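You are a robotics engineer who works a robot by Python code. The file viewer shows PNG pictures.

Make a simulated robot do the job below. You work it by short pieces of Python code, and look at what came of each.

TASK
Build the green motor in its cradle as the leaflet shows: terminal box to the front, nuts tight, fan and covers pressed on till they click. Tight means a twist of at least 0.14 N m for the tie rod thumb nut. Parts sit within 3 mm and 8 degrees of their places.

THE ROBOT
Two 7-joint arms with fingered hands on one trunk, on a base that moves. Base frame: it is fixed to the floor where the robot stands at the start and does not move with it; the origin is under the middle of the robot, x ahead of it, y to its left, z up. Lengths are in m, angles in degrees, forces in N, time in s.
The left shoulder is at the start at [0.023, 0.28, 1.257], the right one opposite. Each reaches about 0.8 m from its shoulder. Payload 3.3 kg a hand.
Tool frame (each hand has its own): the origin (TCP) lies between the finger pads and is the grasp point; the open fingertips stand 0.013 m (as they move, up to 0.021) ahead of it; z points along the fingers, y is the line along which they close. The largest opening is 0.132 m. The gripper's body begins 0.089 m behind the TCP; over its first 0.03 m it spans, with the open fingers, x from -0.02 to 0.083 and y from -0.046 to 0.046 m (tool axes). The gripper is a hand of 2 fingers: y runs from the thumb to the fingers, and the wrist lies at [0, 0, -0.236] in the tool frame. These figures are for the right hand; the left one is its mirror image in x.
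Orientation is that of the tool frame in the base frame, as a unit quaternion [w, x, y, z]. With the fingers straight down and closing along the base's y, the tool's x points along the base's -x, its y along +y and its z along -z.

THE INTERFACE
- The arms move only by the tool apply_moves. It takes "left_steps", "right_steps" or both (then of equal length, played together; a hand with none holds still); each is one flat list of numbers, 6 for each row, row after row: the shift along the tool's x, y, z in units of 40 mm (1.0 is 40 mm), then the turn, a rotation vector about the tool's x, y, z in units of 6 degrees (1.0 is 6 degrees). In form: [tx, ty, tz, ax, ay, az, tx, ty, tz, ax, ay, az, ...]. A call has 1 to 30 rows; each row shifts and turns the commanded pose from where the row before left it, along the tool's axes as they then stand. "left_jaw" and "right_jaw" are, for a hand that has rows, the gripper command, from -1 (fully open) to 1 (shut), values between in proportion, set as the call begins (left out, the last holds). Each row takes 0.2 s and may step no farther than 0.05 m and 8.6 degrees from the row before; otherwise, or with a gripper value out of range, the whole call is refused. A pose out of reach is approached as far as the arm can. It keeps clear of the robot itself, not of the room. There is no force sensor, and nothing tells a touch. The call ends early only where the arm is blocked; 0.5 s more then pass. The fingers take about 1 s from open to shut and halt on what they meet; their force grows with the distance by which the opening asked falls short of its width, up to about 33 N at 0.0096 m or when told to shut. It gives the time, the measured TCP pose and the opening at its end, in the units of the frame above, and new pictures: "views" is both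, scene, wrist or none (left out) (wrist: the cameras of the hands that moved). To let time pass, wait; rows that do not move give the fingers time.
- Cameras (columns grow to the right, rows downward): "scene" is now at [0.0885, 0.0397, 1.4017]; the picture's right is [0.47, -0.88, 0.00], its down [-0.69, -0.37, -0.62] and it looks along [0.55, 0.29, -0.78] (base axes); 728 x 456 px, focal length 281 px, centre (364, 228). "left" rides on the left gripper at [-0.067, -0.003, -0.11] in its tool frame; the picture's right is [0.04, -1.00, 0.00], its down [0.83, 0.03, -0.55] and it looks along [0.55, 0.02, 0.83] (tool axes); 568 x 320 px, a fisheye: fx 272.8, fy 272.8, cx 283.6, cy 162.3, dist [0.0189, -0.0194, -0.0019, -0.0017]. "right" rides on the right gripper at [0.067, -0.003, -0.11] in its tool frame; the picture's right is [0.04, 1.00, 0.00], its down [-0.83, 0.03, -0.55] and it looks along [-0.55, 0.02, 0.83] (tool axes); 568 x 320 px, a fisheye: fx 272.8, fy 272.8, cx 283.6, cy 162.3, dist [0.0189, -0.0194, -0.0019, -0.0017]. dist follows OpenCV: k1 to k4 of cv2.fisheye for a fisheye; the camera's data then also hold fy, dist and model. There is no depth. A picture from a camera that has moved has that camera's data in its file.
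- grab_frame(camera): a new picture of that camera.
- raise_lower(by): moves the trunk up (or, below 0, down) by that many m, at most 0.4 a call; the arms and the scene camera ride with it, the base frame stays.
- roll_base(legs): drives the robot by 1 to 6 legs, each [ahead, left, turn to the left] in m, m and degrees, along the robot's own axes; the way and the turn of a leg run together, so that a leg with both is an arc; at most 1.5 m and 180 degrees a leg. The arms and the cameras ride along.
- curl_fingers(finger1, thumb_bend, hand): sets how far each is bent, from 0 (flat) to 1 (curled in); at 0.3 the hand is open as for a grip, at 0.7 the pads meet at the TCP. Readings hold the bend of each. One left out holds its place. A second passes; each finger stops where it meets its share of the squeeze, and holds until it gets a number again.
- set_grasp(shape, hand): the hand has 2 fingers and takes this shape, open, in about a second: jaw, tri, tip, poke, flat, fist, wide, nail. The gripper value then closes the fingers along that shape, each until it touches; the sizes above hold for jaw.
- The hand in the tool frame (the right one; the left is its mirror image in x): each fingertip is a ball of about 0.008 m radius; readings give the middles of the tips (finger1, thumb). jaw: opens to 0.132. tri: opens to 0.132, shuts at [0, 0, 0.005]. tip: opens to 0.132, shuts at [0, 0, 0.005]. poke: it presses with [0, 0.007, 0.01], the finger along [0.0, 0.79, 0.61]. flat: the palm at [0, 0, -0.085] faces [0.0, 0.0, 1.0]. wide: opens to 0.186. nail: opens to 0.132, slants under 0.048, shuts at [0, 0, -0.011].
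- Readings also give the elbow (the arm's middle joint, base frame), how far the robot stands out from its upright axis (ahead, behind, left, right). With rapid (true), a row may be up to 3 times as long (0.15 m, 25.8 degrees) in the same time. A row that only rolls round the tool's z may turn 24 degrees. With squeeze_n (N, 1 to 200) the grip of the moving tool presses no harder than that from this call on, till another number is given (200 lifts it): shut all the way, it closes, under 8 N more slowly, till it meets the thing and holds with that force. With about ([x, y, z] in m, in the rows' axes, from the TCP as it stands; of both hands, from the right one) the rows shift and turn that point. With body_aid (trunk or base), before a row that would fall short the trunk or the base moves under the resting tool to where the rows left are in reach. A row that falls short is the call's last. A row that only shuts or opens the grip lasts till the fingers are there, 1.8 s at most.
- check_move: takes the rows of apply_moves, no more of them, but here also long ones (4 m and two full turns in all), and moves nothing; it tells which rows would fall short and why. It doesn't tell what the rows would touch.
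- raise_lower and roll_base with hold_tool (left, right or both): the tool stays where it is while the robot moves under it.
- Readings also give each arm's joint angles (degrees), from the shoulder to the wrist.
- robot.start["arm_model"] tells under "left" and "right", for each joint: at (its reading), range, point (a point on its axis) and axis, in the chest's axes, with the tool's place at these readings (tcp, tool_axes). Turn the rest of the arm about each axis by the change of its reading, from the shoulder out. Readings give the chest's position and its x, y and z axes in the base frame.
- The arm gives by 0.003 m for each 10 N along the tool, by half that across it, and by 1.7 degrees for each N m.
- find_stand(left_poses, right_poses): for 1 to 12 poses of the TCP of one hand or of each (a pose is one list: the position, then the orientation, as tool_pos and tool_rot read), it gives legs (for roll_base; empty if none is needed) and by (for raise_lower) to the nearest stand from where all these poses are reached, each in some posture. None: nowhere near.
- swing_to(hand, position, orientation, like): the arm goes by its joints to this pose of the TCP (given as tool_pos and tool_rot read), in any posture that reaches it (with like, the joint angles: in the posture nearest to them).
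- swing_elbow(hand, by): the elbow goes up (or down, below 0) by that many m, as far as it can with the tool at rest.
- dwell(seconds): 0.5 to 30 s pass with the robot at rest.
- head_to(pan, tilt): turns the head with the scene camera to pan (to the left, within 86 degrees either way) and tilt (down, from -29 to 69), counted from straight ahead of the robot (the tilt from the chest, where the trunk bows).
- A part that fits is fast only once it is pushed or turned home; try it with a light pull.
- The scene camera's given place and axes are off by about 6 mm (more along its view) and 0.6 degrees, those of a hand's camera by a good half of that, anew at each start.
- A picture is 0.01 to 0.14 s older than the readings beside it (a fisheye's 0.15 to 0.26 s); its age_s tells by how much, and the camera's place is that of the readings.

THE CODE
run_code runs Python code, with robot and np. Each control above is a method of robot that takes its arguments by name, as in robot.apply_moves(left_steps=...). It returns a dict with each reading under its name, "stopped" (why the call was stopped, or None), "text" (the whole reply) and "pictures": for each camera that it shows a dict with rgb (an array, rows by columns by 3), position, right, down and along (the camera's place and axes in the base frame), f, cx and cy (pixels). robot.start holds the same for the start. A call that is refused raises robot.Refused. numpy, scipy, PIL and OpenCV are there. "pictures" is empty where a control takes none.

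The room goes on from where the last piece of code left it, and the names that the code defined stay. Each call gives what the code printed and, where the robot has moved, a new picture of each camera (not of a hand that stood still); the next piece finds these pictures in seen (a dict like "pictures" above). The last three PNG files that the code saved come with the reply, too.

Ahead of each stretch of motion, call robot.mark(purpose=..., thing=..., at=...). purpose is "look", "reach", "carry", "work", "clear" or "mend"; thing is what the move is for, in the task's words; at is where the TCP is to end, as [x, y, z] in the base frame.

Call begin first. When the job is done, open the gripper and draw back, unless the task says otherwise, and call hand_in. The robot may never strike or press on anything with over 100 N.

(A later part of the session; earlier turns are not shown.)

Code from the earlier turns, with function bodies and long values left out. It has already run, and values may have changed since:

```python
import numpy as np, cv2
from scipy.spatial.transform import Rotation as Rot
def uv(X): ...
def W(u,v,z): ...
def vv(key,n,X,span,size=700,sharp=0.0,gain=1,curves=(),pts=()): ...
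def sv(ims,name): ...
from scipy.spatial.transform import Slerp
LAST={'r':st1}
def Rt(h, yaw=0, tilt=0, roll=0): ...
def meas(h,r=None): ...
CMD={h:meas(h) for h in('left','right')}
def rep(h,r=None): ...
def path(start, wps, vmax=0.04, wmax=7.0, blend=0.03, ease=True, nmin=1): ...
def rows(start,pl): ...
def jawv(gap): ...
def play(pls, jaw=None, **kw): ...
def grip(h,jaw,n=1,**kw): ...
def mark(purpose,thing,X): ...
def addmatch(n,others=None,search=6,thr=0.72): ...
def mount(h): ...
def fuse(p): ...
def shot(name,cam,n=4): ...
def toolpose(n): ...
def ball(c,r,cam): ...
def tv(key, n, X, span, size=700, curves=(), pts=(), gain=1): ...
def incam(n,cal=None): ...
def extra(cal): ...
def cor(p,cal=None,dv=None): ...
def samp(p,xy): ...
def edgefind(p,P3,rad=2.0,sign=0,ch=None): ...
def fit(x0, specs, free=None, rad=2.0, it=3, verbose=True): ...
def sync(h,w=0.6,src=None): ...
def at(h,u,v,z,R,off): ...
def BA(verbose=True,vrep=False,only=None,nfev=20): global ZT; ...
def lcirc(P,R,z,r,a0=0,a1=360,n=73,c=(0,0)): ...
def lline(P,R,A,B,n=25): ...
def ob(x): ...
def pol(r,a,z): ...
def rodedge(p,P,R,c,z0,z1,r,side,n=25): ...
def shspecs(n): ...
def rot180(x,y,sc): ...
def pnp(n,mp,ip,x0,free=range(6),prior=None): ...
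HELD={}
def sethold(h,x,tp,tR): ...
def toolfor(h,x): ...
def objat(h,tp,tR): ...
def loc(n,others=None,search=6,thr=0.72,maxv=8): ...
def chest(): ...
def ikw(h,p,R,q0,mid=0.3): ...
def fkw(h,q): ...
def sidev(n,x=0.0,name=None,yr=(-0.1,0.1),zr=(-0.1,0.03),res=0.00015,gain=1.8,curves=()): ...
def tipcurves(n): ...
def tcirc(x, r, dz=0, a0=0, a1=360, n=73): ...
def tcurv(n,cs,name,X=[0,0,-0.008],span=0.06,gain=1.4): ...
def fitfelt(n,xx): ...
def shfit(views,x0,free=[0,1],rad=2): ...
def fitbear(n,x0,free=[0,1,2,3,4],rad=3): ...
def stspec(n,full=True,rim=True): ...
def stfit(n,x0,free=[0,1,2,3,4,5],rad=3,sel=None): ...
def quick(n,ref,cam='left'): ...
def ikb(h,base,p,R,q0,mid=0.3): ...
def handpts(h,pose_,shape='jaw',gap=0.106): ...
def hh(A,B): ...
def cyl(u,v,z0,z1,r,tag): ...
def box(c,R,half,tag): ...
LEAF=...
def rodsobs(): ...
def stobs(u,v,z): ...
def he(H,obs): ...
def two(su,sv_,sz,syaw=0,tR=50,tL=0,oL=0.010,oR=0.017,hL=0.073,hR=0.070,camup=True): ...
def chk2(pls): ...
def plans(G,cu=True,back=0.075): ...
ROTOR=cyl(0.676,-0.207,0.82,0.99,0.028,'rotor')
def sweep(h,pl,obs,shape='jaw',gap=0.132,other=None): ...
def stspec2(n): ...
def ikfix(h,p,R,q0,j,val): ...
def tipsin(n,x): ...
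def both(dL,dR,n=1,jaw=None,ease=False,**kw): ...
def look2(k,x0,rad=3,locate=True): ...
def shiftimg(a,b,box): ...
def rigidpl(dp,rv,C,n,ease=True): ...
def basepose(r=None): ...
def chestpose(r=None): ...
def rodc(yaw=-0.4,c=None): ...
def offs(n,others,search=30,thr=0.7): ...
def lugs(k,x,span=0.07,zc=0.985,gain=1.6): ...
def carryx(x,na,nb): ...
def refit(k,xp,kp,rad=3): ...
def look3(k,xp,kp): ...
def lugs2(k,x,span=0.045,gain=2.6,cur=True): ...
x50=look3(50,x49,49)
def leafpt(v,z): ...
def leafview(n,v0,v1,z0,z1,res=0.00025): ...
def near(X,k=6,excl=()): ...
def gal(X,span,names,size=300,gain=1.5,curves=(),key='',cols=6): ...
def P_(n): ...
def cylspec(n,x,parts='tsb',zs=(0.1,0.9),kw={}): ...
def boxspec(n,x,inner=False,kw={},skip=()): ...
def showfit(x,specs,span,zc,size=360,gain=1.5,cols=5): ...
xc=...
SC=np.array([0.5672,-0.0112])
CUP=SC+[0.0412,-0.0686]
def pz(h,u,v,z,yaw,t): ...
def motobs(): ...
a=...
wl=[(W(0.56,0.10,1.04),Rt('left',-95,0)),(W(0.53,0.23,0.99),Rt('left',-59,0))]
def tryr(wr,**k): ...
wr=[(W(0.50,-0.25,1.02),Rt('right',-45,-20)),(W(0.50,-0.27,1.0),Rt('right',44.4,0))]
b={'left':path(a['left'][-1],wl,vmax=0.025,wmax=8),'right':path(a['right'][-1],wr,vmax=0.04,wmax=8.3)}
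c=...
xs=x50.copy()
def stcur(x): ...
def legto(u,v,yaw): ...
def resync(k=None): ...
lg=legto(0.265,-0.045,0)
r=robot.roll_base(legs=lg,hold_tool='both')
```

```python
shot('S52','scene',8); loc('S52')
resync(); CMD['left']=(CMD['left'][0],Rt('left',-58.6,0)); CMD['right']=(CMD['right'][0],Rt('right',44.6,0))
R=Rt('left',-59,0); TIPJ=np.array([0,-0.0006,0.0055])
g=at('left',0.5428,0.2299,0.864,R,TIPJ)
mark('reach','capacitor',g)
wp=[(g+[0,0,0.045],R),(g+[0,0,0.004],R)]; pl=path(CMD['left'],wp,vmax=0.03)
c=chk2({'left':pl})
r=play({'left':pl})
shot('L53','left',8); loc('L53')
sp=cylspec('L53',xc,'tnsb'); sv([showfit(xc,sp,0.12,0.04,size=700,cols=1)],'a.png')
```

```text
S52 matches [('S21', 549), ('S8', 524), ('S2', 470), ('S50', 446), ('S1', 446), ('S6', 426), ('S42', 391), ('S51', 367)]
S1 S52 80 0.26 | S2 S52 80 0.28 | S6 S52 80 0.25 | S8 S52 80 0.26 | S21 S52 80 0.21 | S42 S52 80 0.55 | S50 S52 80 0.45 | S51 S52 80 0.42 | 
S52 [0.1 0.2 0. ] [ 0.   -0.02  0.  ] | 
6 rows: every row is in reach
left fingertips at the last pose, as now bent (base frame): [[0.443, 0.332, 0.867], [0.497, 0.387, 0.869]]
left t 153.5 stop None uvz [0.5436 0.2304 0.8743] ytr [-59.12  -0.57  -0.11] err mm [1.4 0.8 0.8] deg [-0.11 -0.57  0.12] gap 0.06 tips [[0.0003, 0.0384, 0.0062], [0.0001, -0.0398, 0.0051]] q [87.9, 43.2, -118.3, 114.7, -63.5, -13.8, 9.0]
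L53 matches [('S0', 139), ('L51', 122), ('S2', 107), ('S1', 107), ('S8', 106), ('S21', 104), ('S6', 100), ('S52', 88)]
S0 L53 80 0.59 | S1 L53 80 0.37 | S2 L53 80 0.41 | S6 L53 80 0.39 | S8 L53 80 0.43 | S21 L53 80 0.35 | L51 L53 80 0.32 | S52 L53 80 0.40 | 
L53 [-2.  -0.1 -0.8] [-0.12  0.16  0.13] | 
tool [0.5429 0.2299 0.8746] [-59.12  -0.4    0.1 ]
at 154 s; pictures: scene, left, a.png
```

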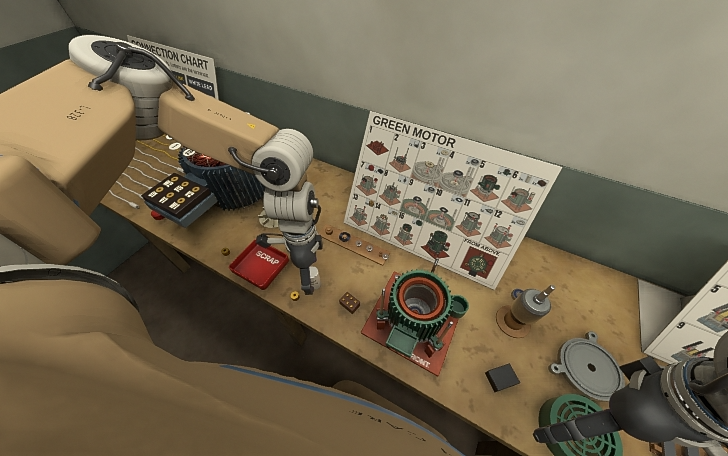

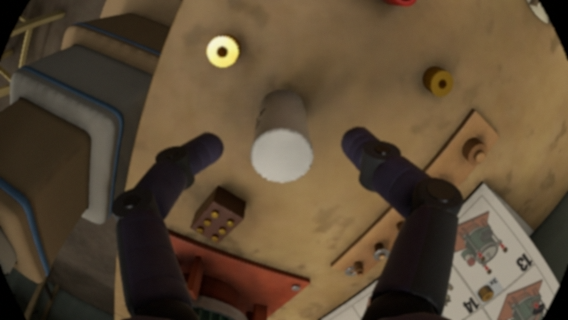

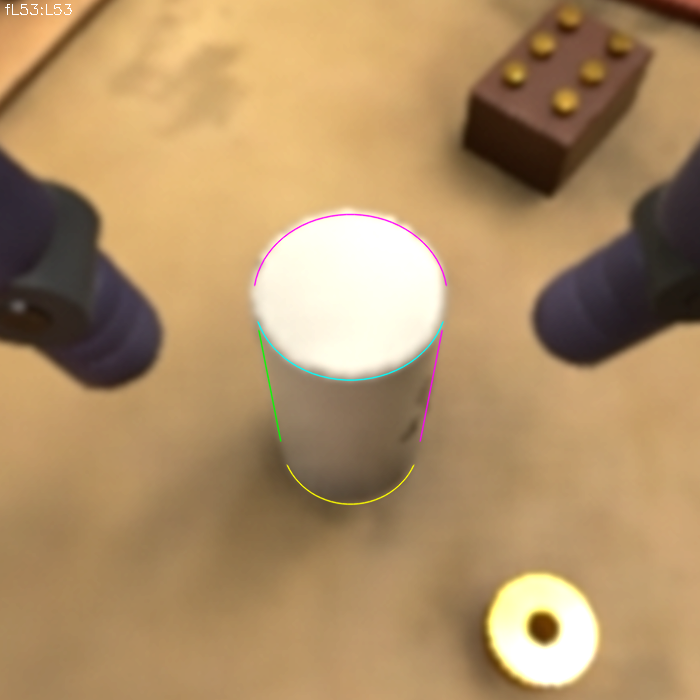

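```python
sp=cylspec('L53',xc,'tb')+cylspec('L51',xc,'tn')+cylspec('R6',xc,'nb')+cylspec('S52',xc,'t')
xc=fit(xc,sp,free=[0,1,6,7],rad=1.5,it=4)
CMD['left']=(toolpose('L53')[0],CMD['left'][1])
g=at('left',xc[0],xc[1],0.864,R,TIPJ)
r=play({'left':[(g,R)]})
r=grip('left',1,n=1,squeeze_n=12)
shot('L54','left',8); loc('L54')
xc54=fit(xc,cylspec('L54',xc,'tb'),free=[0,1,3,4],rad=2,it=4)
# cup
xk=np.array([*CUP,0.8917,0,0,0,0.0178,0.024,0.0148])
def cupspec(n,x):
    p=P_(n); P,R=ob(x); d=R.inv().apply(p['position']-P); az=np.degrees(np.arctan2(d[1],d[0]))
    return [(n,lambda x:lcirc(*ob(x),x[7],x[8],az+110,az+250,30),dict(ch=[0,1,0])),(n,lambda x:lcirc(*ob(x),x[7],x[8],az-60,az+60,30),dict(ch=[0,1,0])),(n,lambda x:lcirc(*ob(x),x[7],x[6],-160,40,30),dict(ch=[-1,1,0]))]
sp=sum([cupspec(n,xk) for n in('R50','R51','S52')],[])
xk=fit(xk,sp,free=[0,1,6,7,8],rad=1.5,it=5)
sv([showfit(xc54,cylspec('L54',xc54,'tnsb'),0.12,0.04,size=600,cols=1),showfit(xk,sp,0.06,0.02,size=600,cols=3,gain=2.2)],'a.png')
```

```text
fit [0.5432 0.2296 0.82   0.     0.     0.     0.0147 0.0589] n [36, 27, 36, 30, 27, 9, 36] mad [0.3, 0.18, 0.23, 0.21, 0.22, 0.43, 0.08]
left t 154.2 stop None uvz [0.5433 0.231  0.8686] ytr [-58.97  -0.62  -0.01] err mm [ 0.6  1.6 -0.9] deg [-0.01 -0.62 -0.03] gap 0.06 tips [[0.0003, 0.0384, 0.0062], [0.0001, -0.0398, 0.0051]] q [87.1, 43.0, -118.4, 114.0, -63.0, -14.4, 8.5]
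left t 156.0 stop None uvz [0.5429 0.2308 0.8683] ytr [-58.97  -0.47  -0.07] err mm [ 0.3  1.5 -1.2] deg [-0.07 -0.47 -0.03] gap 0.0252 tips [[0.0, 0.0206, 0.0054], [0.0001, -0.0208, 0.0042]] q [87.1, 43.0, -118.4, 114.0, -62.9, -14.4, 8.5]
L54 matches [('L53', 138), ('S0', 128), ('L51', 118), ('S1', 104), ('S8', 103), ('S21', 102), ('S2', 102), ('S6', 99)]
S0 L54 80 0.58 | S1 L54 80 0.43 | S2 L54 80 0.39 | S6 L54 80 0.38 | S8 L54 80 0.44 | S21 L54 80 0.37 | L51 L54 80 0.34 | L53 L54 80 0.29 | 
L54 [ 0.7 -0.  -0.4] [-0.09  0.06  0.14] | 
tool [0.5438 0.2308 0.8693] [-59.13  -0.4    0.05]
fit [0.5443 0.2307 0.82   0.0124 0.0017 0.     0.0147 0.0589] n [36, 25] mad [0.13, 0.11]
fit [ 0.6064 -0.0802  0.8917  0.      0.      0.      0.0191  0.0257  0.0152] n [13, 3, 11, 30, 30, 30, 27, 25, 30] mad [0.17, 0.03, 0.27, 0.08, 0.25, 0.21, 0.07, 0.4, 0.13]
at 156 s; pictures: scene, left
```

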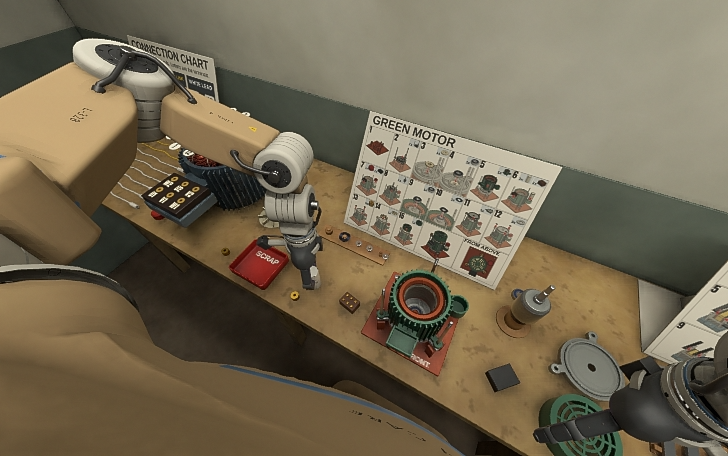

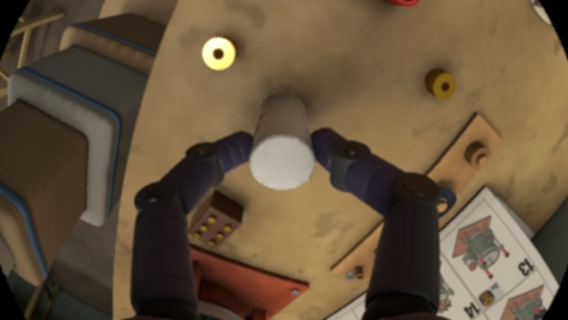

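```python
im=np.hstack([showfit(xc54,cylspec('L54',xc54,'tnsb'),0.12,0.04,size=450,cols=1),showfit(xk,sp,0.06,0.02,size=450,cols=3,gain=2.2)])
sv([im],'c.png')
```

```text
at 156 s; pictures: c.png
```

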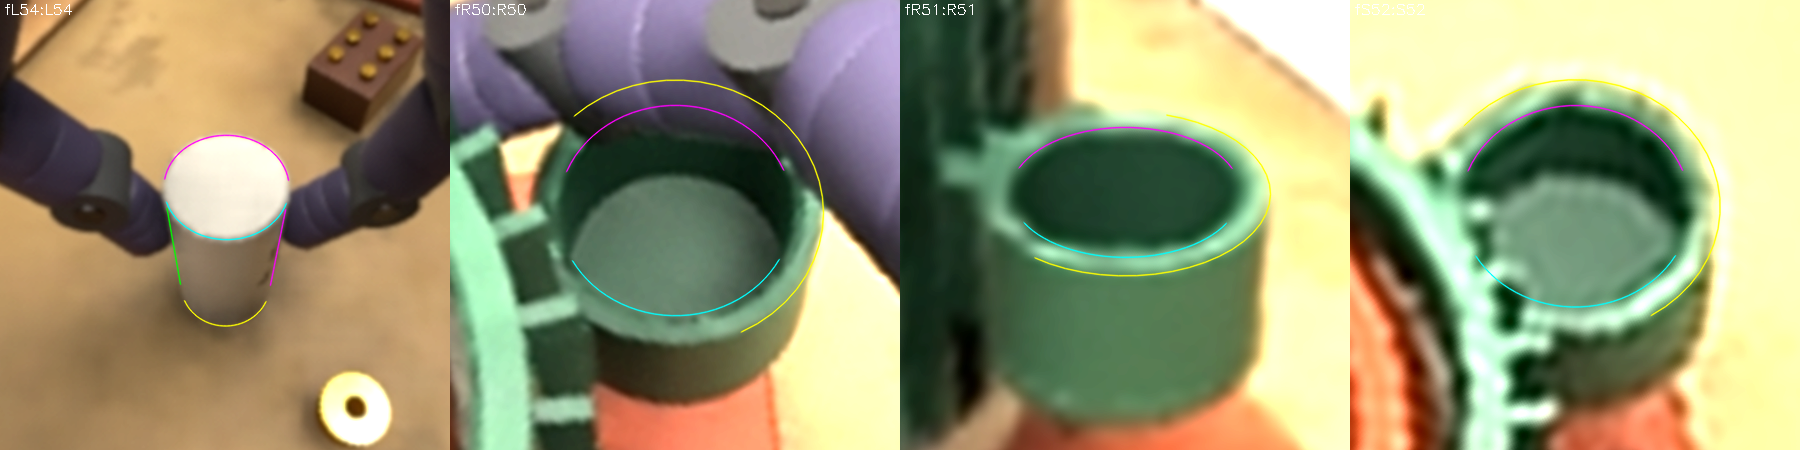

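```python
tp,tR=toolpose('L54'); sethold('left',xc54,tp,tR); CMD['left']=(tp,CMD['left'][1])
R=Rt('left',-59,0); o=HELD['left'][0]; print(o)
g=W(xk[0],xk[1],0.9225)-R.apply(o); p0=CMD['left'][0]
wp=[(p0+[0,0,0.05],R),(W(0.575,0.13,1.062),R),(W(xk[0],xk[1]+0.012,1.062),R),(g+[0,0,0.03],R),(g,R)]
pl=path(CMD['left'],wp,vmax=0.035,blend=0.035)
def objsweep(h,pl,pts,obs):
    o,Ro=HELD[h]; best={}
    P=[CMD[h]]+pl
    for i in range(len(P)-1):
        for t in(0.33,0.67,1.0):
            p=P[i][0]*(1-t)+P[i+1][0]*t; R=Slerp([0,1],Rot.concatenate([P[i][1],P[i+1][1]]))(t); X=p+R.apply(o+Ro.apply(pts))
            for tag,f in obs:
                d=float(f(X).min())
                if d<best.get(tag,(9,))[0]: best[tag]=(d,i)
    print('held clearance mm',sorted([(round(d*1e3,1),t,i) for t,(d,i) in best.items()])[:5])
def cylpts(r,h,n=24): return np.array([pol(r,a,z) for a in np.linspace(0,360,n,endpoint=False) for z in np.linspace(0,h,5)]+[[0,0,0]])
objsweep('left',pl,cylpts(0.0145,0.058),motobs()+[LEAF]); sweep('left',pl,motobs()+[LEAF,ROTOR],gap=0.026,other=[handpts('right',CMD['right'],'jaw',0.132)])
c=chk2({'left':pl})
if 'every row' in c['text']:
    mark('carry','capacitor',g-[0,0,0.028]); r=play({'left':pl})
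    for n,c_,k in(('L55','left',8),('R55','right',8),('S55','scene',6)): shot(n,c_,k); loc(n)
    x0=np.r_[objat('left',*toolpose('L55')),xc[6:]]; print(x0)
    sv([np.hstack([vv('k'+n,n,W(xk[0],xk[1],0.93),0.10,size=600,gain=1.7,curves=[lcirc(*ob(x0),0,x0[6]),lcirc(*ob(x0),x0[7],x0[6]),lcirc(*ob(xk),xk[7],xk[8]),lcirc(*ob(xk),xk[7],xk[6])]) for n in('L55','R55','S55')])],'a.png')
```

```text
[ 0.0007 -0.0004  0.0493]
held clearance mm [(6.6, 'stator', 14), (6.7, 'cup', 16), (33.1, 'rod0', 11), (45.6, 'rod120', 9), (57.9, 'rod240', 14)]
left clearance mm [('stator', (16.1, 'distal', 16)), ('rod0', (36.4, 'middle', 16)), ('rod240', (37.8, 'middle', 16)), ('cup', (42.1, 'distal', 16)), ('rod120', (67.6, 'distal', 9))]
17 rows: every row is in reach
left fingertips at the last pose, as now bent (base frame): [[0.593, 0.058, 0.963], [0.621, 0.087, 0.964]]
left t 159.9 stop None uvz [ 0.6053 -0.0769  1.0161] ytr [-58.97  -0.39   0.34] err mm [-0.5  2.9 44.3] deg [ 0.34 -0.39 -0.03] gap 0.025 tips [[0.0, 0.0206, 0.0054], [0.0001, -0.0208, 0.0042]] q [105.5, -16.0, -107.9, 72.5, -73.5, 20.2, 29.5]
L55 matches [('R34', 102), ('S8', 92), ('S1', 79), ('R46', 75), ('S2', 74), ('S21', 72), ('R47', 61), ('S0', 52)]
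S0 L55 52 0.37 | S1 L55 79 0.32 | S2 L55 74 0.30 | S8 L55 80 0.31 | S21 L55 72 0.30 | R34 L55 80 0.48 | R46 L55 75 0.37 | R47 L55 61 0.35 | 
L55 [-1.   1.9  0.2] [-0.11  0.06  0.11] | 
tool [ 0.6056 -0.0799  1.0168] [-59.07  -0.31   0.37]
R55 matches [('R51', 282), ('S52', 199), ('S8', 189), ('S21', 187), ('S1', 182), ('R34', 181), ('S6', 178), ('S2', 177)]
S1 R55 80 0.42 | S2 R55 80 0.41 | S6 R55 80 0.32 | S8 R55 80 0.40 | S21 R55 80 0.34 | R34 R55 80 0.28 | R51 R55 80 0.16 | S52 R55 80 0.28 | 
R55 [-0.1  0.6 -0.4] [0.04 0.04 0.11] | 
tool [ 0.497  -0.2709  0.9987] [44.72 -0.15  0.2 ]
S55 matches [('S52', 808), ('S21', 618), ('S8', 606), ('S50', 576), ('S2', 545), ('S1', 535), ('S6', 524), ('S42', 518)]
S1 S55 80 0.39 | S2 S55 80 0.27 | S6 S55 80 0.23 | S8 S55 80 0.23 | S21 S55 80 0.27 | S42 S55 80 0.63 | S50 S55 80 0.52 | S52 S55 80 0.26 | 
S55 [-0.1  0.1  0.1] [-0.01 -0.   -0.  ] | 
[ 0.6064 -0.08    0.9676  0.0139 -0.0038  0.001   0.0147  0.0589]
at 160 s; pictures: scene, left, a.png
```

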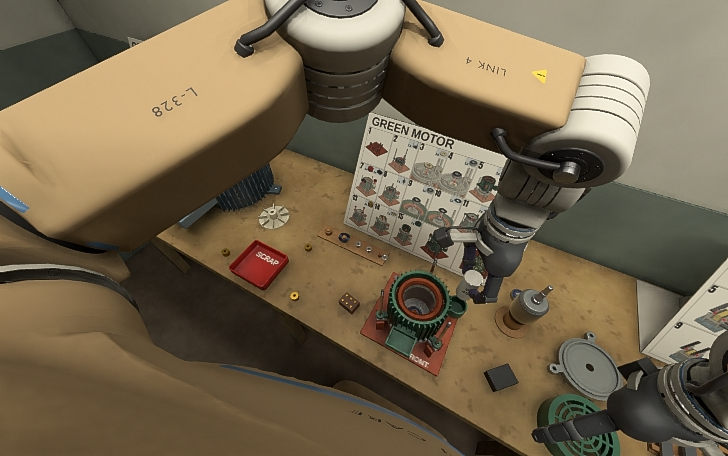

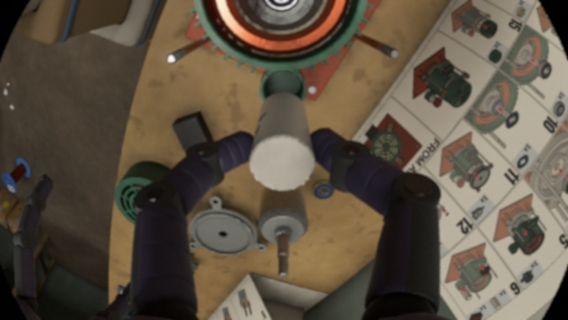

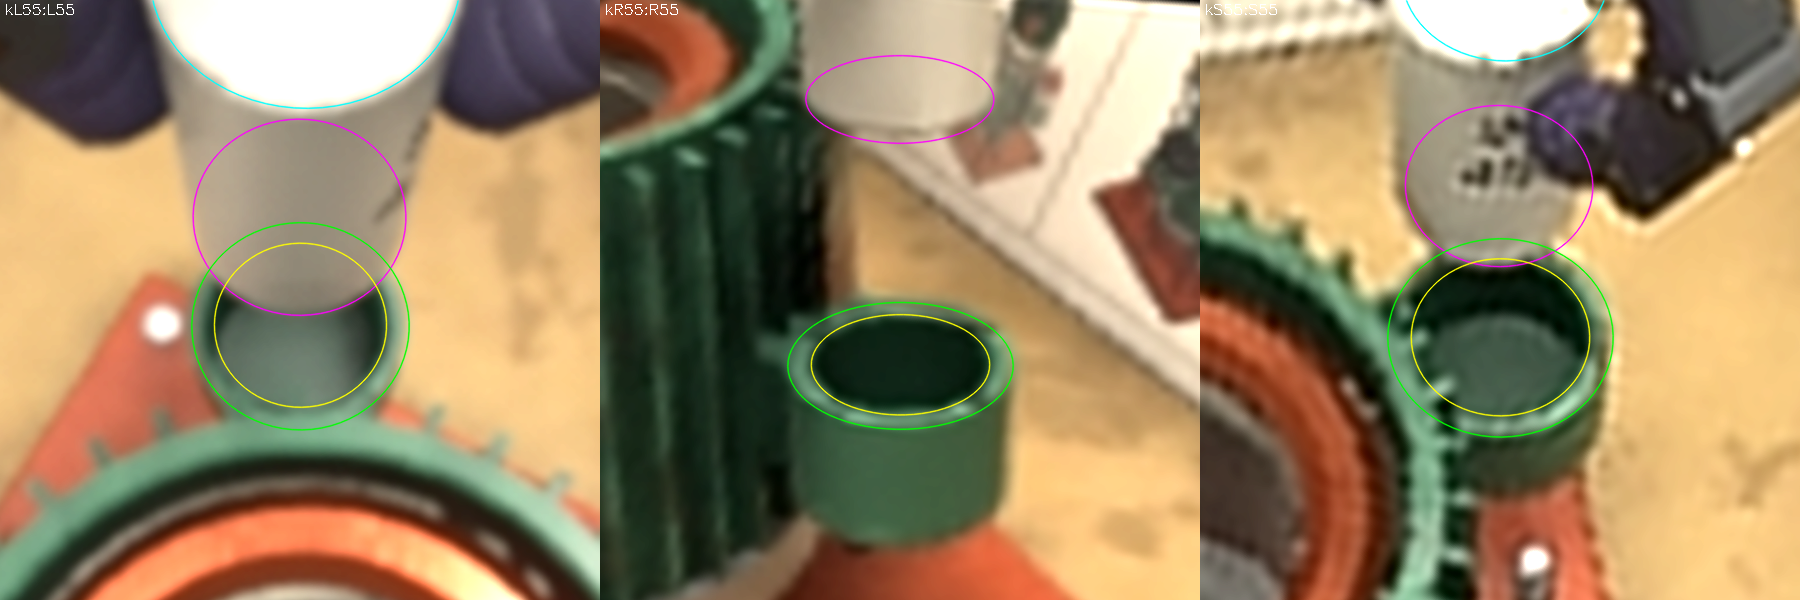

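```python
print(r['text'][:900]); print([np.round(uv(p),4).tolist() for p,_ in pl[-7:]])
```

```text
t: 159.9
left_tool_pos: [0.6055, 0.075, 1.0161]
left_tool_rot: [-0.004, 0.925, -0.38, -0.002]
left_finger_gap: 0.025
left_shape: jaw
left_bend: [0.63, 0.62]
left_fingertips: [[0.0, 0.0206, 0.0054], [0.0001, -0.0208, 0.0042]]
left_joint angles: [105.5, -16.0, -107.9, 72.5, -73.5, 20.2, 29.5]
left_elbow: [0.4811, 0.2359, 1.3662]
left hand out of reach, approached as far as the arm can: row 15 (row 15: the arm would meet the robot's body; short by 0.011 m and 0.0 degrees)
right_tool_pos: [0.5487, -0.1404, 0.9977]
right_tool_rot: [0.001, -0.493, 0.87, -0.003]
right_finger_gap: 0.1318
right_shape: jaw
right_bend: [0.3, 0.3]
right_fingertips: [[-0.0005, 0.0743, 0.0047], [0.0, -0.0752, 0.0058]]
right_joint angles: [113.7, 24.3, -118.4, 139.1, -62.7, 0.7, 65.7]
right_elbow: [0.6156, -0.3009, 1.3998]
left joints allow a turn about the tool's z of: [20.0, -150.0]
trunk travel left (down, up): [-0.
[[0.5941, 0.0093, 1.062], [0.5993, -0.0236, 1.062], [0.6041, -0.0541, 1.0592], [0.606, -0.0717, 1.0403], [0.6058, -0.0783, 1.0082], [0.6057, -0.0798, 0.9834], [0.6057, -0.0798, 0.9718]]
at 160 s; pictures: none, as the robot has not moved
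```

```python
def play(pls,jaw=None,**kw):
    n=max(len(p) for p in pls.values()); pls={h:p+[p[-1]]*(n-len(p)) for h,p in pls.items()}
    for i in range(0,n,30):
        a=dict(kw)
        for h,p in pls.items():
            a[h+'_steps']=rows(CMD[h],p[i:i+30])
            if jaw and h in jaw and i==0: a[h+'_jaw']=jaw[h]
        r=robot.apply_moves(**a); LAST['r']=r
        for h,p in pls.items(): CMD[h]=p[min(i+30,n)-1]
        bad=[l for l in r['text'].split('\n') if 'out of reach' in l or 'short' in l or 'blocked' in l]
        if r['stopped'] or bad:
            print('STOPPED',r['stopped'],bad); r['stopped']=r['stopped'] or 'short'
            for h in pls: print('wanted',uv(CMD[h][0])); CMD[h]=meas(h)
            break
    for h in pls: rep(h)
    return r
print(r['text'][900:])
CMD['left']=(toolpose('L55')[0],CMD['left'][1])
pl=path(CMD['left'],[(g-[0,0,0.03],R)],vmax=0.012); chk2({'left':pl})
x55=fit(x0,cylspec('L55',x0,'tb')+cylspec('R55',x0,'b')+cylspec('S55',x0,'t'),free=[0,1,2,3,4],rad=2,it=4); print(np.degrees(x55[3:5]))
sp=sum([cupspec(n,xk) for n in('R55','S55','S52')],[])+cupspec('L55',xk)[1:2]+cupspec('R50',xk)[1:2]
xk=fit(xk,sp,free=[0,1,6,7,8],rad=1.5,it=5)
def floorspec(n,x):
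    p=P_(n); P,R=ob(x); d=R.inv().apply(p['position']-P); az=np.degrees(np.arctan2(d[1],d[0]))
    return [(n,lambda x:lcirc(*ob(x),x[9],x[8],az+125,az+235,30),dict(ch=[0,1,0]))]
xf=fit(np.r_[xk,0.004],floorspec('R50',xk)+floorspec('S52',xk),free=[9],rad=3,it=4); print('floor z',xf[2]+xf[9],'rim',xk[2]+xk[7])
```

```text
583, 0.178]
robot x, y, heading: [0.251, -0.0046, 14.8]
stands out: [0.425, 0.301, 0.343, 0.451]
chest position: [0.2556, -0.0076, 1.3021]
chest axes: [[0.966, 0.2582, -0.0102], [-0.2582, 0.9661, 0.0013], [0.0102, 0.0014, 0.9999]]
head pan, tilt: [27.8, 51.4]
8 rows: every row is in reach
left fingertips at the last pose, as now bent (base frame): [[0.592, 0.062, 0.935], [0.62, 0.091, 0.936]]
fit [ 0.6064 -0.0797  0.9697 -0.0042 -0.0128  0.001   0.0147  0.0589] n [35, 29, 30, 36] mad [0.37, 0.27, 0.37, 0.44]
[-0.2386 -0.7322]
fit [ 0.6061 -0.0796  0.8917  0.      0.      0.      0.0197  0.0255  0.0159] n [26, 28, 27, 23, 13, 24, 26, 18, 30, 25, 29] mad [0.46, 0.58, 0.24, 0.26, 0.16, 0.15, 0.12, 0.35, 0.17, 0.49, 0.31]
fit [ 0.6061 -0.0796  0.8917  0.      0.      0.      0.0197  0.0255  0.0159  0.0049] n [30, 30] mad [0.44, 0.08]
floor z 0.8965619197670116 rim 0.9171998785958888
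at 160 s; pictures: scene
```

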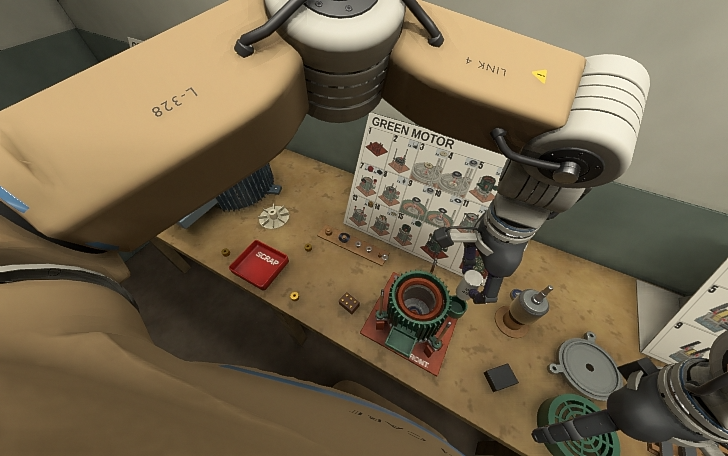

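```python
def trunk(by,**kw):
    r=robot.raise_lower(by=by,**kw); LAST['r']=r; print(r['stopped'],r['chest position'])
    for h in CMD:
        if kw.get('hold_tool') not in(h,'both'): CMD[h]=(CMD[h][0]+np.array([0,0,by]),CMD[h][1])
        rep(h)
    return r
sethold('left',x55,*toolpose('L55'))
trunk(-0.046)
for n,c_,k in(('L56','left',8),('R56','right',8),('S56','scene',6)): shot(n,c_,k); loc(n)
x0=np.r_[objat('left',*toolpose('L56')),xc[6:]]; print(x0)
x56=fit(x0,cylspec('L56',x0,'tb')+cylspec('R56',x0,'b')+cylspec('S56',x0,'t'),free=[0,1,2,3,4],rad=2,it=4); print(np.degrees(x56[3:5]))
sv([np.hstack([vv('k'+n,n,W(xk[0],xk[1],0.925),0.075,size=600,gain=1.7,curves=[lcirc(*ob(x56),0,x0[6]),lcirc(*ob(x56),x0[7],x0[6]),lcirc(*ob(xk),xk[7],xk[8]),lcirc(*ob(xk),xk[7],xk[6])]) for n in('L56','R56','S56')])],'a.png')
```

```text
None [0.2566, -0.0067, 1.2529]
left t 161.1 stop None uvz [ 0.6046 -0.0766  0.9713] ytr [-58.97  -0.39   0.34] err mm [-1.   3.3  0.5] deg [ 0.34 -0.39 -0.03] gap 0.025 tips [[0.0, 0.0206, 0.0054], [0.0001, -0.0208, 0.0042]] q [100.1, -15.0, -98.0, 69.1, -83.9, 11.9, 24.4]
right t 161.1 stop None uvz [ 0.4967 -0.2712  0.9529] ytr [44.78 -0.07  0.36] err mm [ 0.2 -1.6 -0.6] deg [ 0.36  0.07 -0.18] gap 0.1318 tips [[-0.0005, 0.0743, 0.0047], [0.0, -0.0752, 0.0058]] q [98.0, 29.1, -96.6, 139.9, -83.6, 1.6, 66.5]
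L56 matches [('S21', 125), ('S8', 117), ('S55', 106), ('S52', 100), ('S1', 93), ('S2', 91), ('S50', 83), ('R13', 78)]
S1 L56 80 0.51 | S2 L56 80 0.55 | S8 L56 80 0.53 | R13 L56 78 0.54 | S21 L56 80 0.47 | S50 L56 80 0.56 | S52 L56 80 0.44 | S55 L56 80 0.41 | 
L56 [ 1.1 -0.4 -0. ] [-0.08 -0.01  0.11] | 
tool [ 0.6062 -0.0769  0.9709] [-59.08  -0.26   0.35]
R56 matches [('R55', 234), ('R51', 229), ('S21', 181), ('S52', 175), ('S2', 170), ('S1', 169), ('S55', 166), ('S6', 165)]
S1 R56 80 0.40 | S2 R56 80 0.53 | S6 R56 80 0.26 | S21 R56 80 0.32 | R51 R56 80 0.24 | S52 R56 80 0.31 | R55 R56 80 0.19 | S55 R56 80 0.28 | 
R56 [-0.5 -0.1  0.3] [0.07 0.16 0.18] | 
tool [ 0.497  -0.2707  0.9524] [44.68 -0.12  0.09]
S56 matches [('S55', 828), ('S52', 713), ('S21', 549), ('S8', 538), ('S50', 505), ('S2', 480), ('S1', 471), ('S6', 469)]
S1 S56 80 0.21 | S2 S56 80 0.28 | S6 S56 80 0.23 | S8 S56 80 0.24 | S21 S56 80 0.19 | S50 S56 80 0.49 | S52 S56 80 0.24 | S55 S56 80 0.22 | 
S56 [-0.1  0.2 -0.1] [ 0.   -0.01  0.01] | 
[ 0.607  -0.0766  0.9237 -0.0051 -0.013   0.0009  0.0147  0.0589]
fit [ 0.6075 -0.0768  0.9223  0.0153 -0.0125  0.0009  0.0147  0.0589] n [36, 10, 30, 36] mad [0.32, 0.09, 0.09, 0.31]
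[ 0.8752 -0.7186]
at 161 s; pictures: scene, right, left, a.png
```

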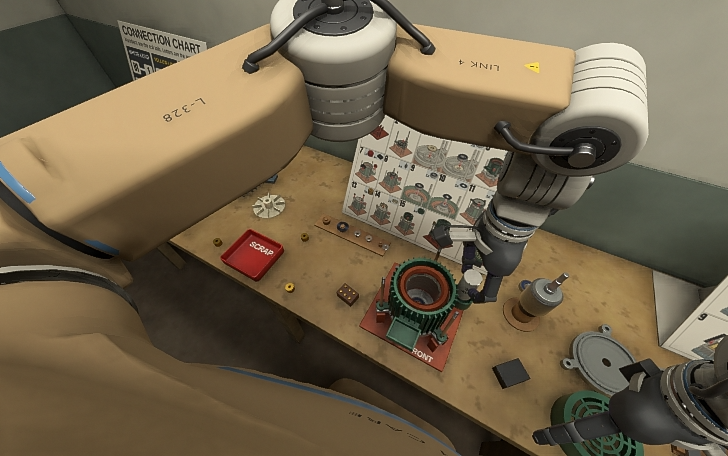

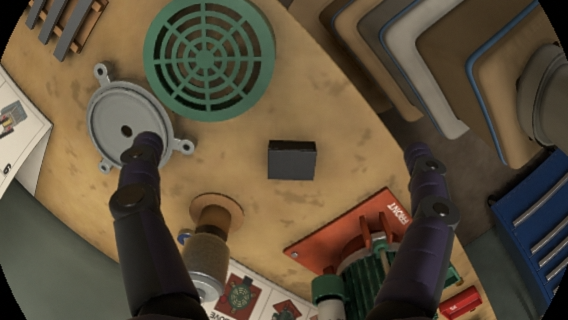

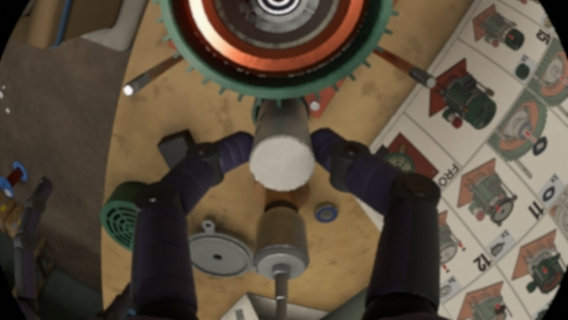

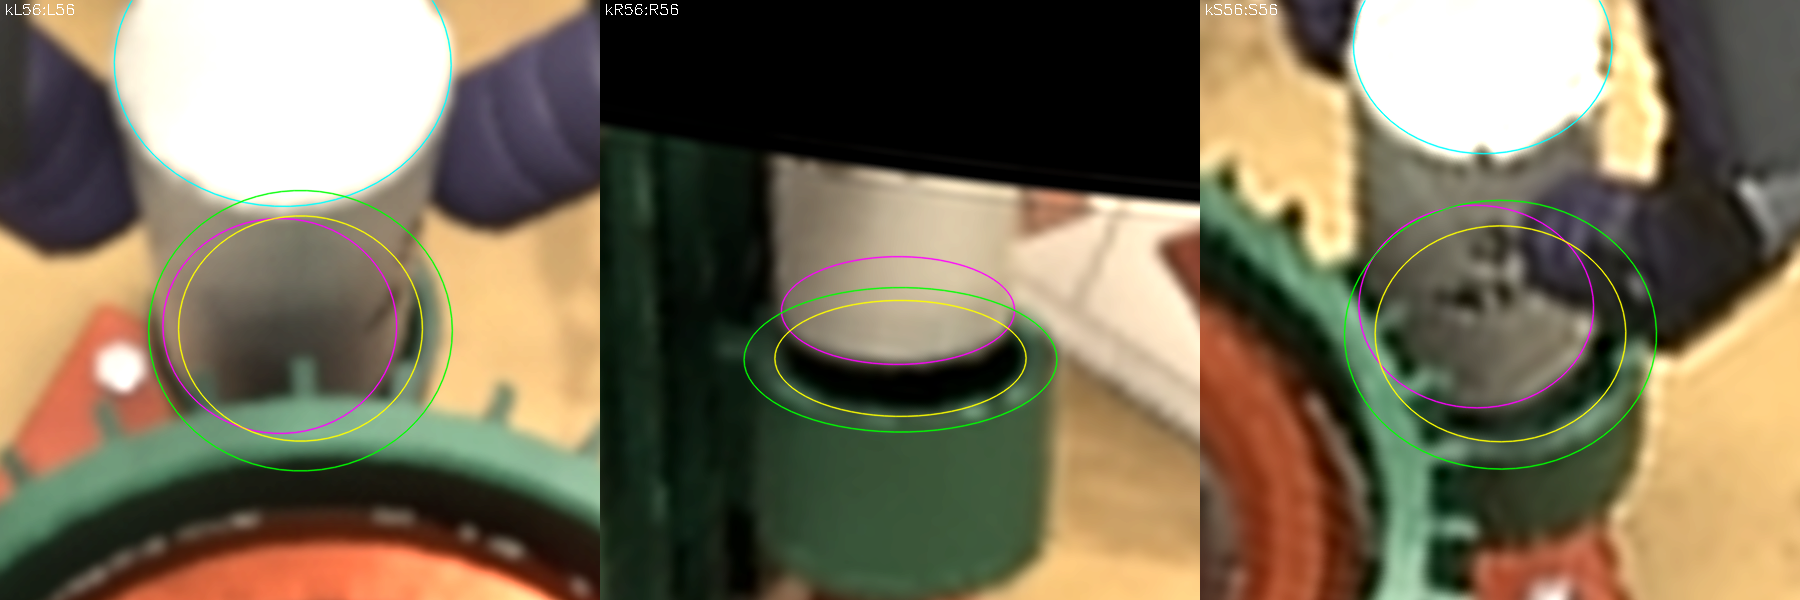

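```python
p,R_=CMD['left']; r=play({'left':[(p+W(-0.0011,-0.0032,-0.0025),R_)]})
for n,c_,k in(('L57','left',8),('R57','right',8),('S57','scene',6)): shot(n,c_,k); loc(n)
sethold('left',x56,*toolpose('L56'))
x0=np.r_[objat('left',*toolpose('L57')),xc[6:]]; print(x0)
x57=fit(x0,cylspec('L57',x0,'t')+cylspec('R57',x0,'bs',zs=(0.03,0.25))+cylspec('S57',x0,'t'),free=[0,1,2,3,4],rad=1.5,it=4); print(np.degrees(x57[3:5]))
sv([np.hstack([vv('k'+n,n,W(xk[0],xk[1],0.925),0.075,size=600,gain=2.2,curves=[lcirc(*ob(x57),0,x0[6]),lcirc(*ob(x57),x0[7],x0[6]),lcirc(*ob(xk),xk[7],xk[8])]) for n in('L57','R57','S57')])],'a.png')
sv([np.hstack([vv('k'+n,n,W(xk[0],xk[1],0.925),0.075,size=600,gain=2.5) for n in('L57','R57','S57')])],'b.png')
```

```text
left t 161.8 stop None uvz [ 0.6044 -0.0794  0.9672] ytr [-58.97  -0.49   0.29] err mm [-0.1  3.7 -1.1] deg [ 0.29 -0.49 -0.03] gap 0.025 tips [[0.0, 0.0206, 0.0054], [0.0001, -0.0208, 0.0042]] q [100.7, -15.8, -100.3, 69.0, -81.7, 13.4, 25.2]
L57 matches [('S8', 109), ('L56', 101), ('S55', 100), ('S21', 98), ('S52', 96), ('L55', 93), ('S1', 85), ('S56', 84)]
S1 L57 80 0.45 | S8 L57 80 0.49 | S21 L57 80 0.39 | S52 L57 80 0.43 | L55 L57 80 0.37 | S55 L57 80 0.42 | L56 L57 80 0.23 | S56 L57 80 0.42 | 
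L57 [ 0.6 -0.1 -0.8] [-0.16  0.01  0.08] | 
tool [ 0.6052 -0.0797  0.9685] [-59.06  -0.35   0.34]
R57 matches [('R56', 283), ('R55', 243), ('R51', 235), ('S52', 214), ('S55', 209), ('S8', 208), ('S21', 207), ('S56', 194)]
S8 R57 80 0.36 | S21 R57 80 0.36 | R51 R57 80 0.22 | S52 R57 80 0.29 | R55 R57 80 0.19 | S55 R57 80 0.26 | R56 R57 80 0.20 | S56 R57 80 0.27 | 
R57 [ 0.5 -0.4 -1.1] [0.01 0.03 0.14] | 
tool [ 0.4969 -0.2706  0.9525] [44.68 -0.19  0.22]
S57 matches [('S56', 849), ('S55', 814), ('S52', 682), ('S21', 525), ('S8', 522), ('S50', 491), ('S2', 465), ('S6', 454)]
S2 S57 80 0.32 | S6 S57 80 0.26 | S8 S57 80 0.24 | S21 S57 80 0.17 | S50 S57 80 0.45 | S52 S57 80 0.30 | S55 S57 80 0.23 | S56 S57 80 0.22 | 
S57 [ 0.  -0.7 -1.5] [ 0.03 -0.01  0.  ] | 
[ 0.6065 -0.0796  0.9199  0.0165 -0.0117  0.0013  0.0147  0.0589]
fit [ 0.6055 -0.0795  0.9206  0.0088  0.0014  0.0013  0.0147  0.0589] n [35, 30, 20, 17, 36] mad [0.37, 0.07, 0.24, 0.18, 0.1]
[0.5042 0.0816]
at 162 s; pictures: scene, left, a.png, b.png
```

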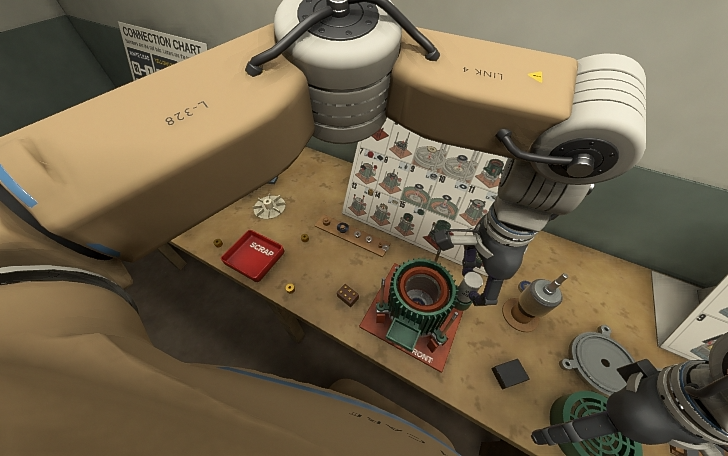

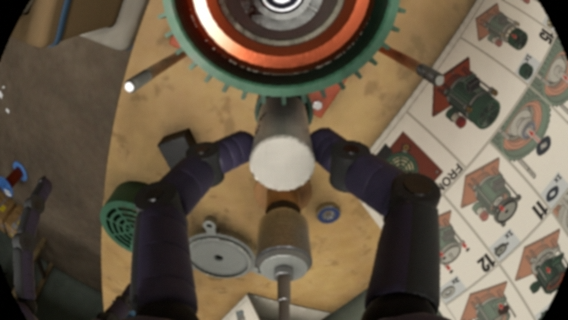

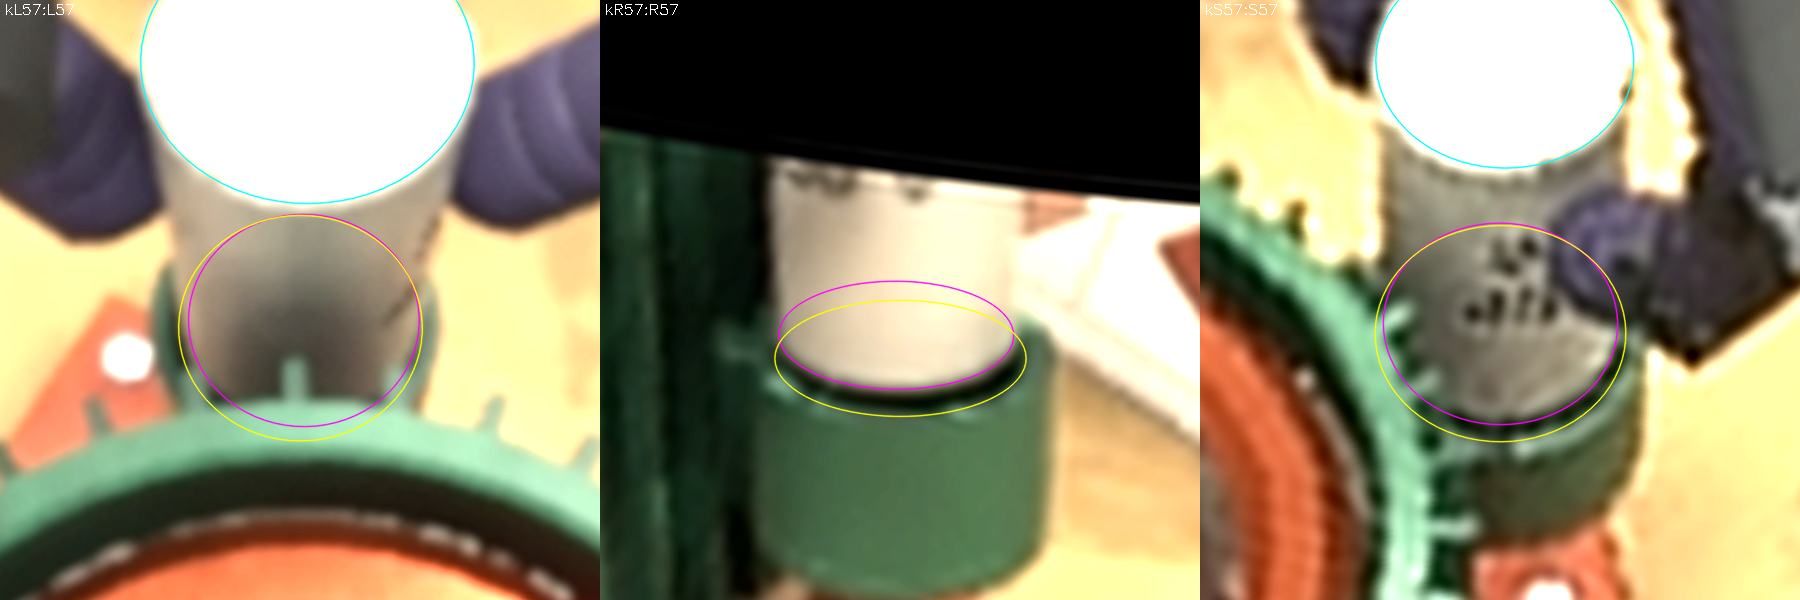

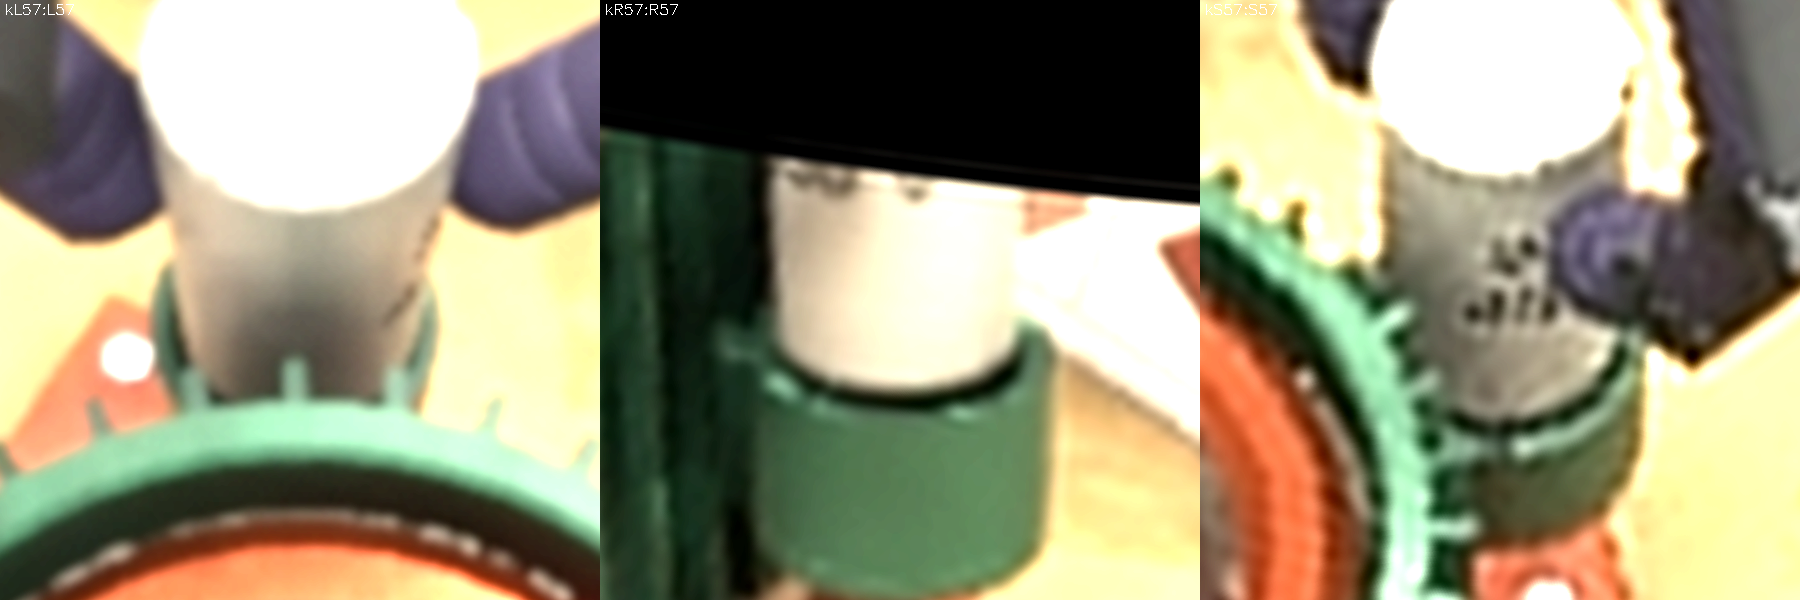

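```python
p,R_=CMD['left']; p1=p+W(0.0009,-0.0001,-0.001)
pl=[(p1,R_),(p1+[0,0,-0.002],R_)]+[(p1+[0,0,-z],R_) for z in(0.006,0.011,0.016,0.020,0.0232)]
chk2({'left':pl}); r=play({'left':pl})
for n,c_,k in(('L58','left',8),('R58','right',8),('S58','scene',6)): shot(n,c_,k); loc(n)
sethold('left',x57,*toolpose('L57'))
x0=np.r_[objat('left',*toolpose('L58')),xc[6:]]; print(x0)
x58=fit(x0,cylspec('L58',x0,'tn')+cylspec('R58',x0,'s',zs=(0.45,0.7))+cylspec('S58',x0,'t'),free=[0,1,2],rad=2,it=4)
sv([np.hstack([vv('k'+n,n,W(xk[0],xk[1],0.93),0.1,size=600,gain=2,curves=[lcirc(*ob(x58),x0[7],x0[6]),lcirc(*ob(xk),xk[7],xk[8])]) for n in('L58','R58','S58')])],'a.png')
```

```text
7 rows: every row is in reach
left fingertips at the last pose, as now bent (base frame): [[0.592, 0.058, 0.938], [0.621, 0.087, 0.939]]
left t 163.4 stop None uvz [ 0.6054 -0.0796  0.9437] ytr [-58.97  -0.49   0.29] err mm [-0.   3.6 -0.4] deg [ 0.29 -0.49 -0.03] gap 0.0255 tips [[0.0, 0.0206, 0.0054], [0.0001, -0.0208, 0.0042]] q [102.3, -16.8, -109.2, 70.9, -72.6, 17.6, 28.8]
L58 matches [('S8', 77), ('S21', 73), ('L57', 71), ('L56', 70), ('S55', 64), ('S0', 61), ('S52', 60), ('S50', 60)]
S0 L58 61 0.66 | S8 L58 77 0.56 | S21 L58 73 0.57 | S50 L58 60 0.88 | S52 L58 60 0.52 | S55 L58 64 0.57 | L56 L58 70 0.25 | L57 L58 71 0.30 | 
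L58 [ 0.5 -0.6 -1.6] [-0.09  0.06  0.05] | 
tool [ 0.6059 -0.0792  0.9451] [-59.05  -0.36   0.35]
R58 matches [('R57', 301), ('R56', 283), ('R55', 247), ('R51', 228), ('S52', 211), ('S55', 208), ('S21', 208), ('S8', 203)]
S8 R58 80 0.38 | S21 R58 80 0.32 | R51 R58 80 0.20 | S52 R58 80 0.27 | R55 R58 80 0.17 | S55 R58 80 0.28 | R56 R58 80 0.16 | R57 R58 80 0.12 | 
R58 [-0.4  0.4  0.2] [0.04 0.09 0.09] | 
tool [ 0.4969 -0.2707  0.9527] [44.69 -0.15  0.23]
S58 matches [('S56', 916), ('S57', 830), ('S55', 825), ('S52', 704), ('S21', 543), ('S8', 537), ('S50', 505), ('S2', 476)]
S2 S58 80 0.26 | S8 S58 80 0.24 | S21 S58 80 0.22 | S50 S58 80 0.41 | S52 S58 80 0.24 | S55 S58 80 0.18 | S56 S58 80 0.10 | S57 S58 80 0.20 | 
S58 [-0.1 -0.   0. ] [-0.01 -0.01  0.01] | 
[ 0.6063 -0.079   0.8971  0.009   0.0015  0.0014  0.0147  0.0589]
fit [ 0.6063 -0.0791  0.8969  0.009   0.0015  0.0014  0.0147  0.0589] n [32, 25, 18, 18, 36] mad [0.45, 0.23, 0.72, 0.1, 0.1]
at 163 s; pictures: scene, left, a.png
```

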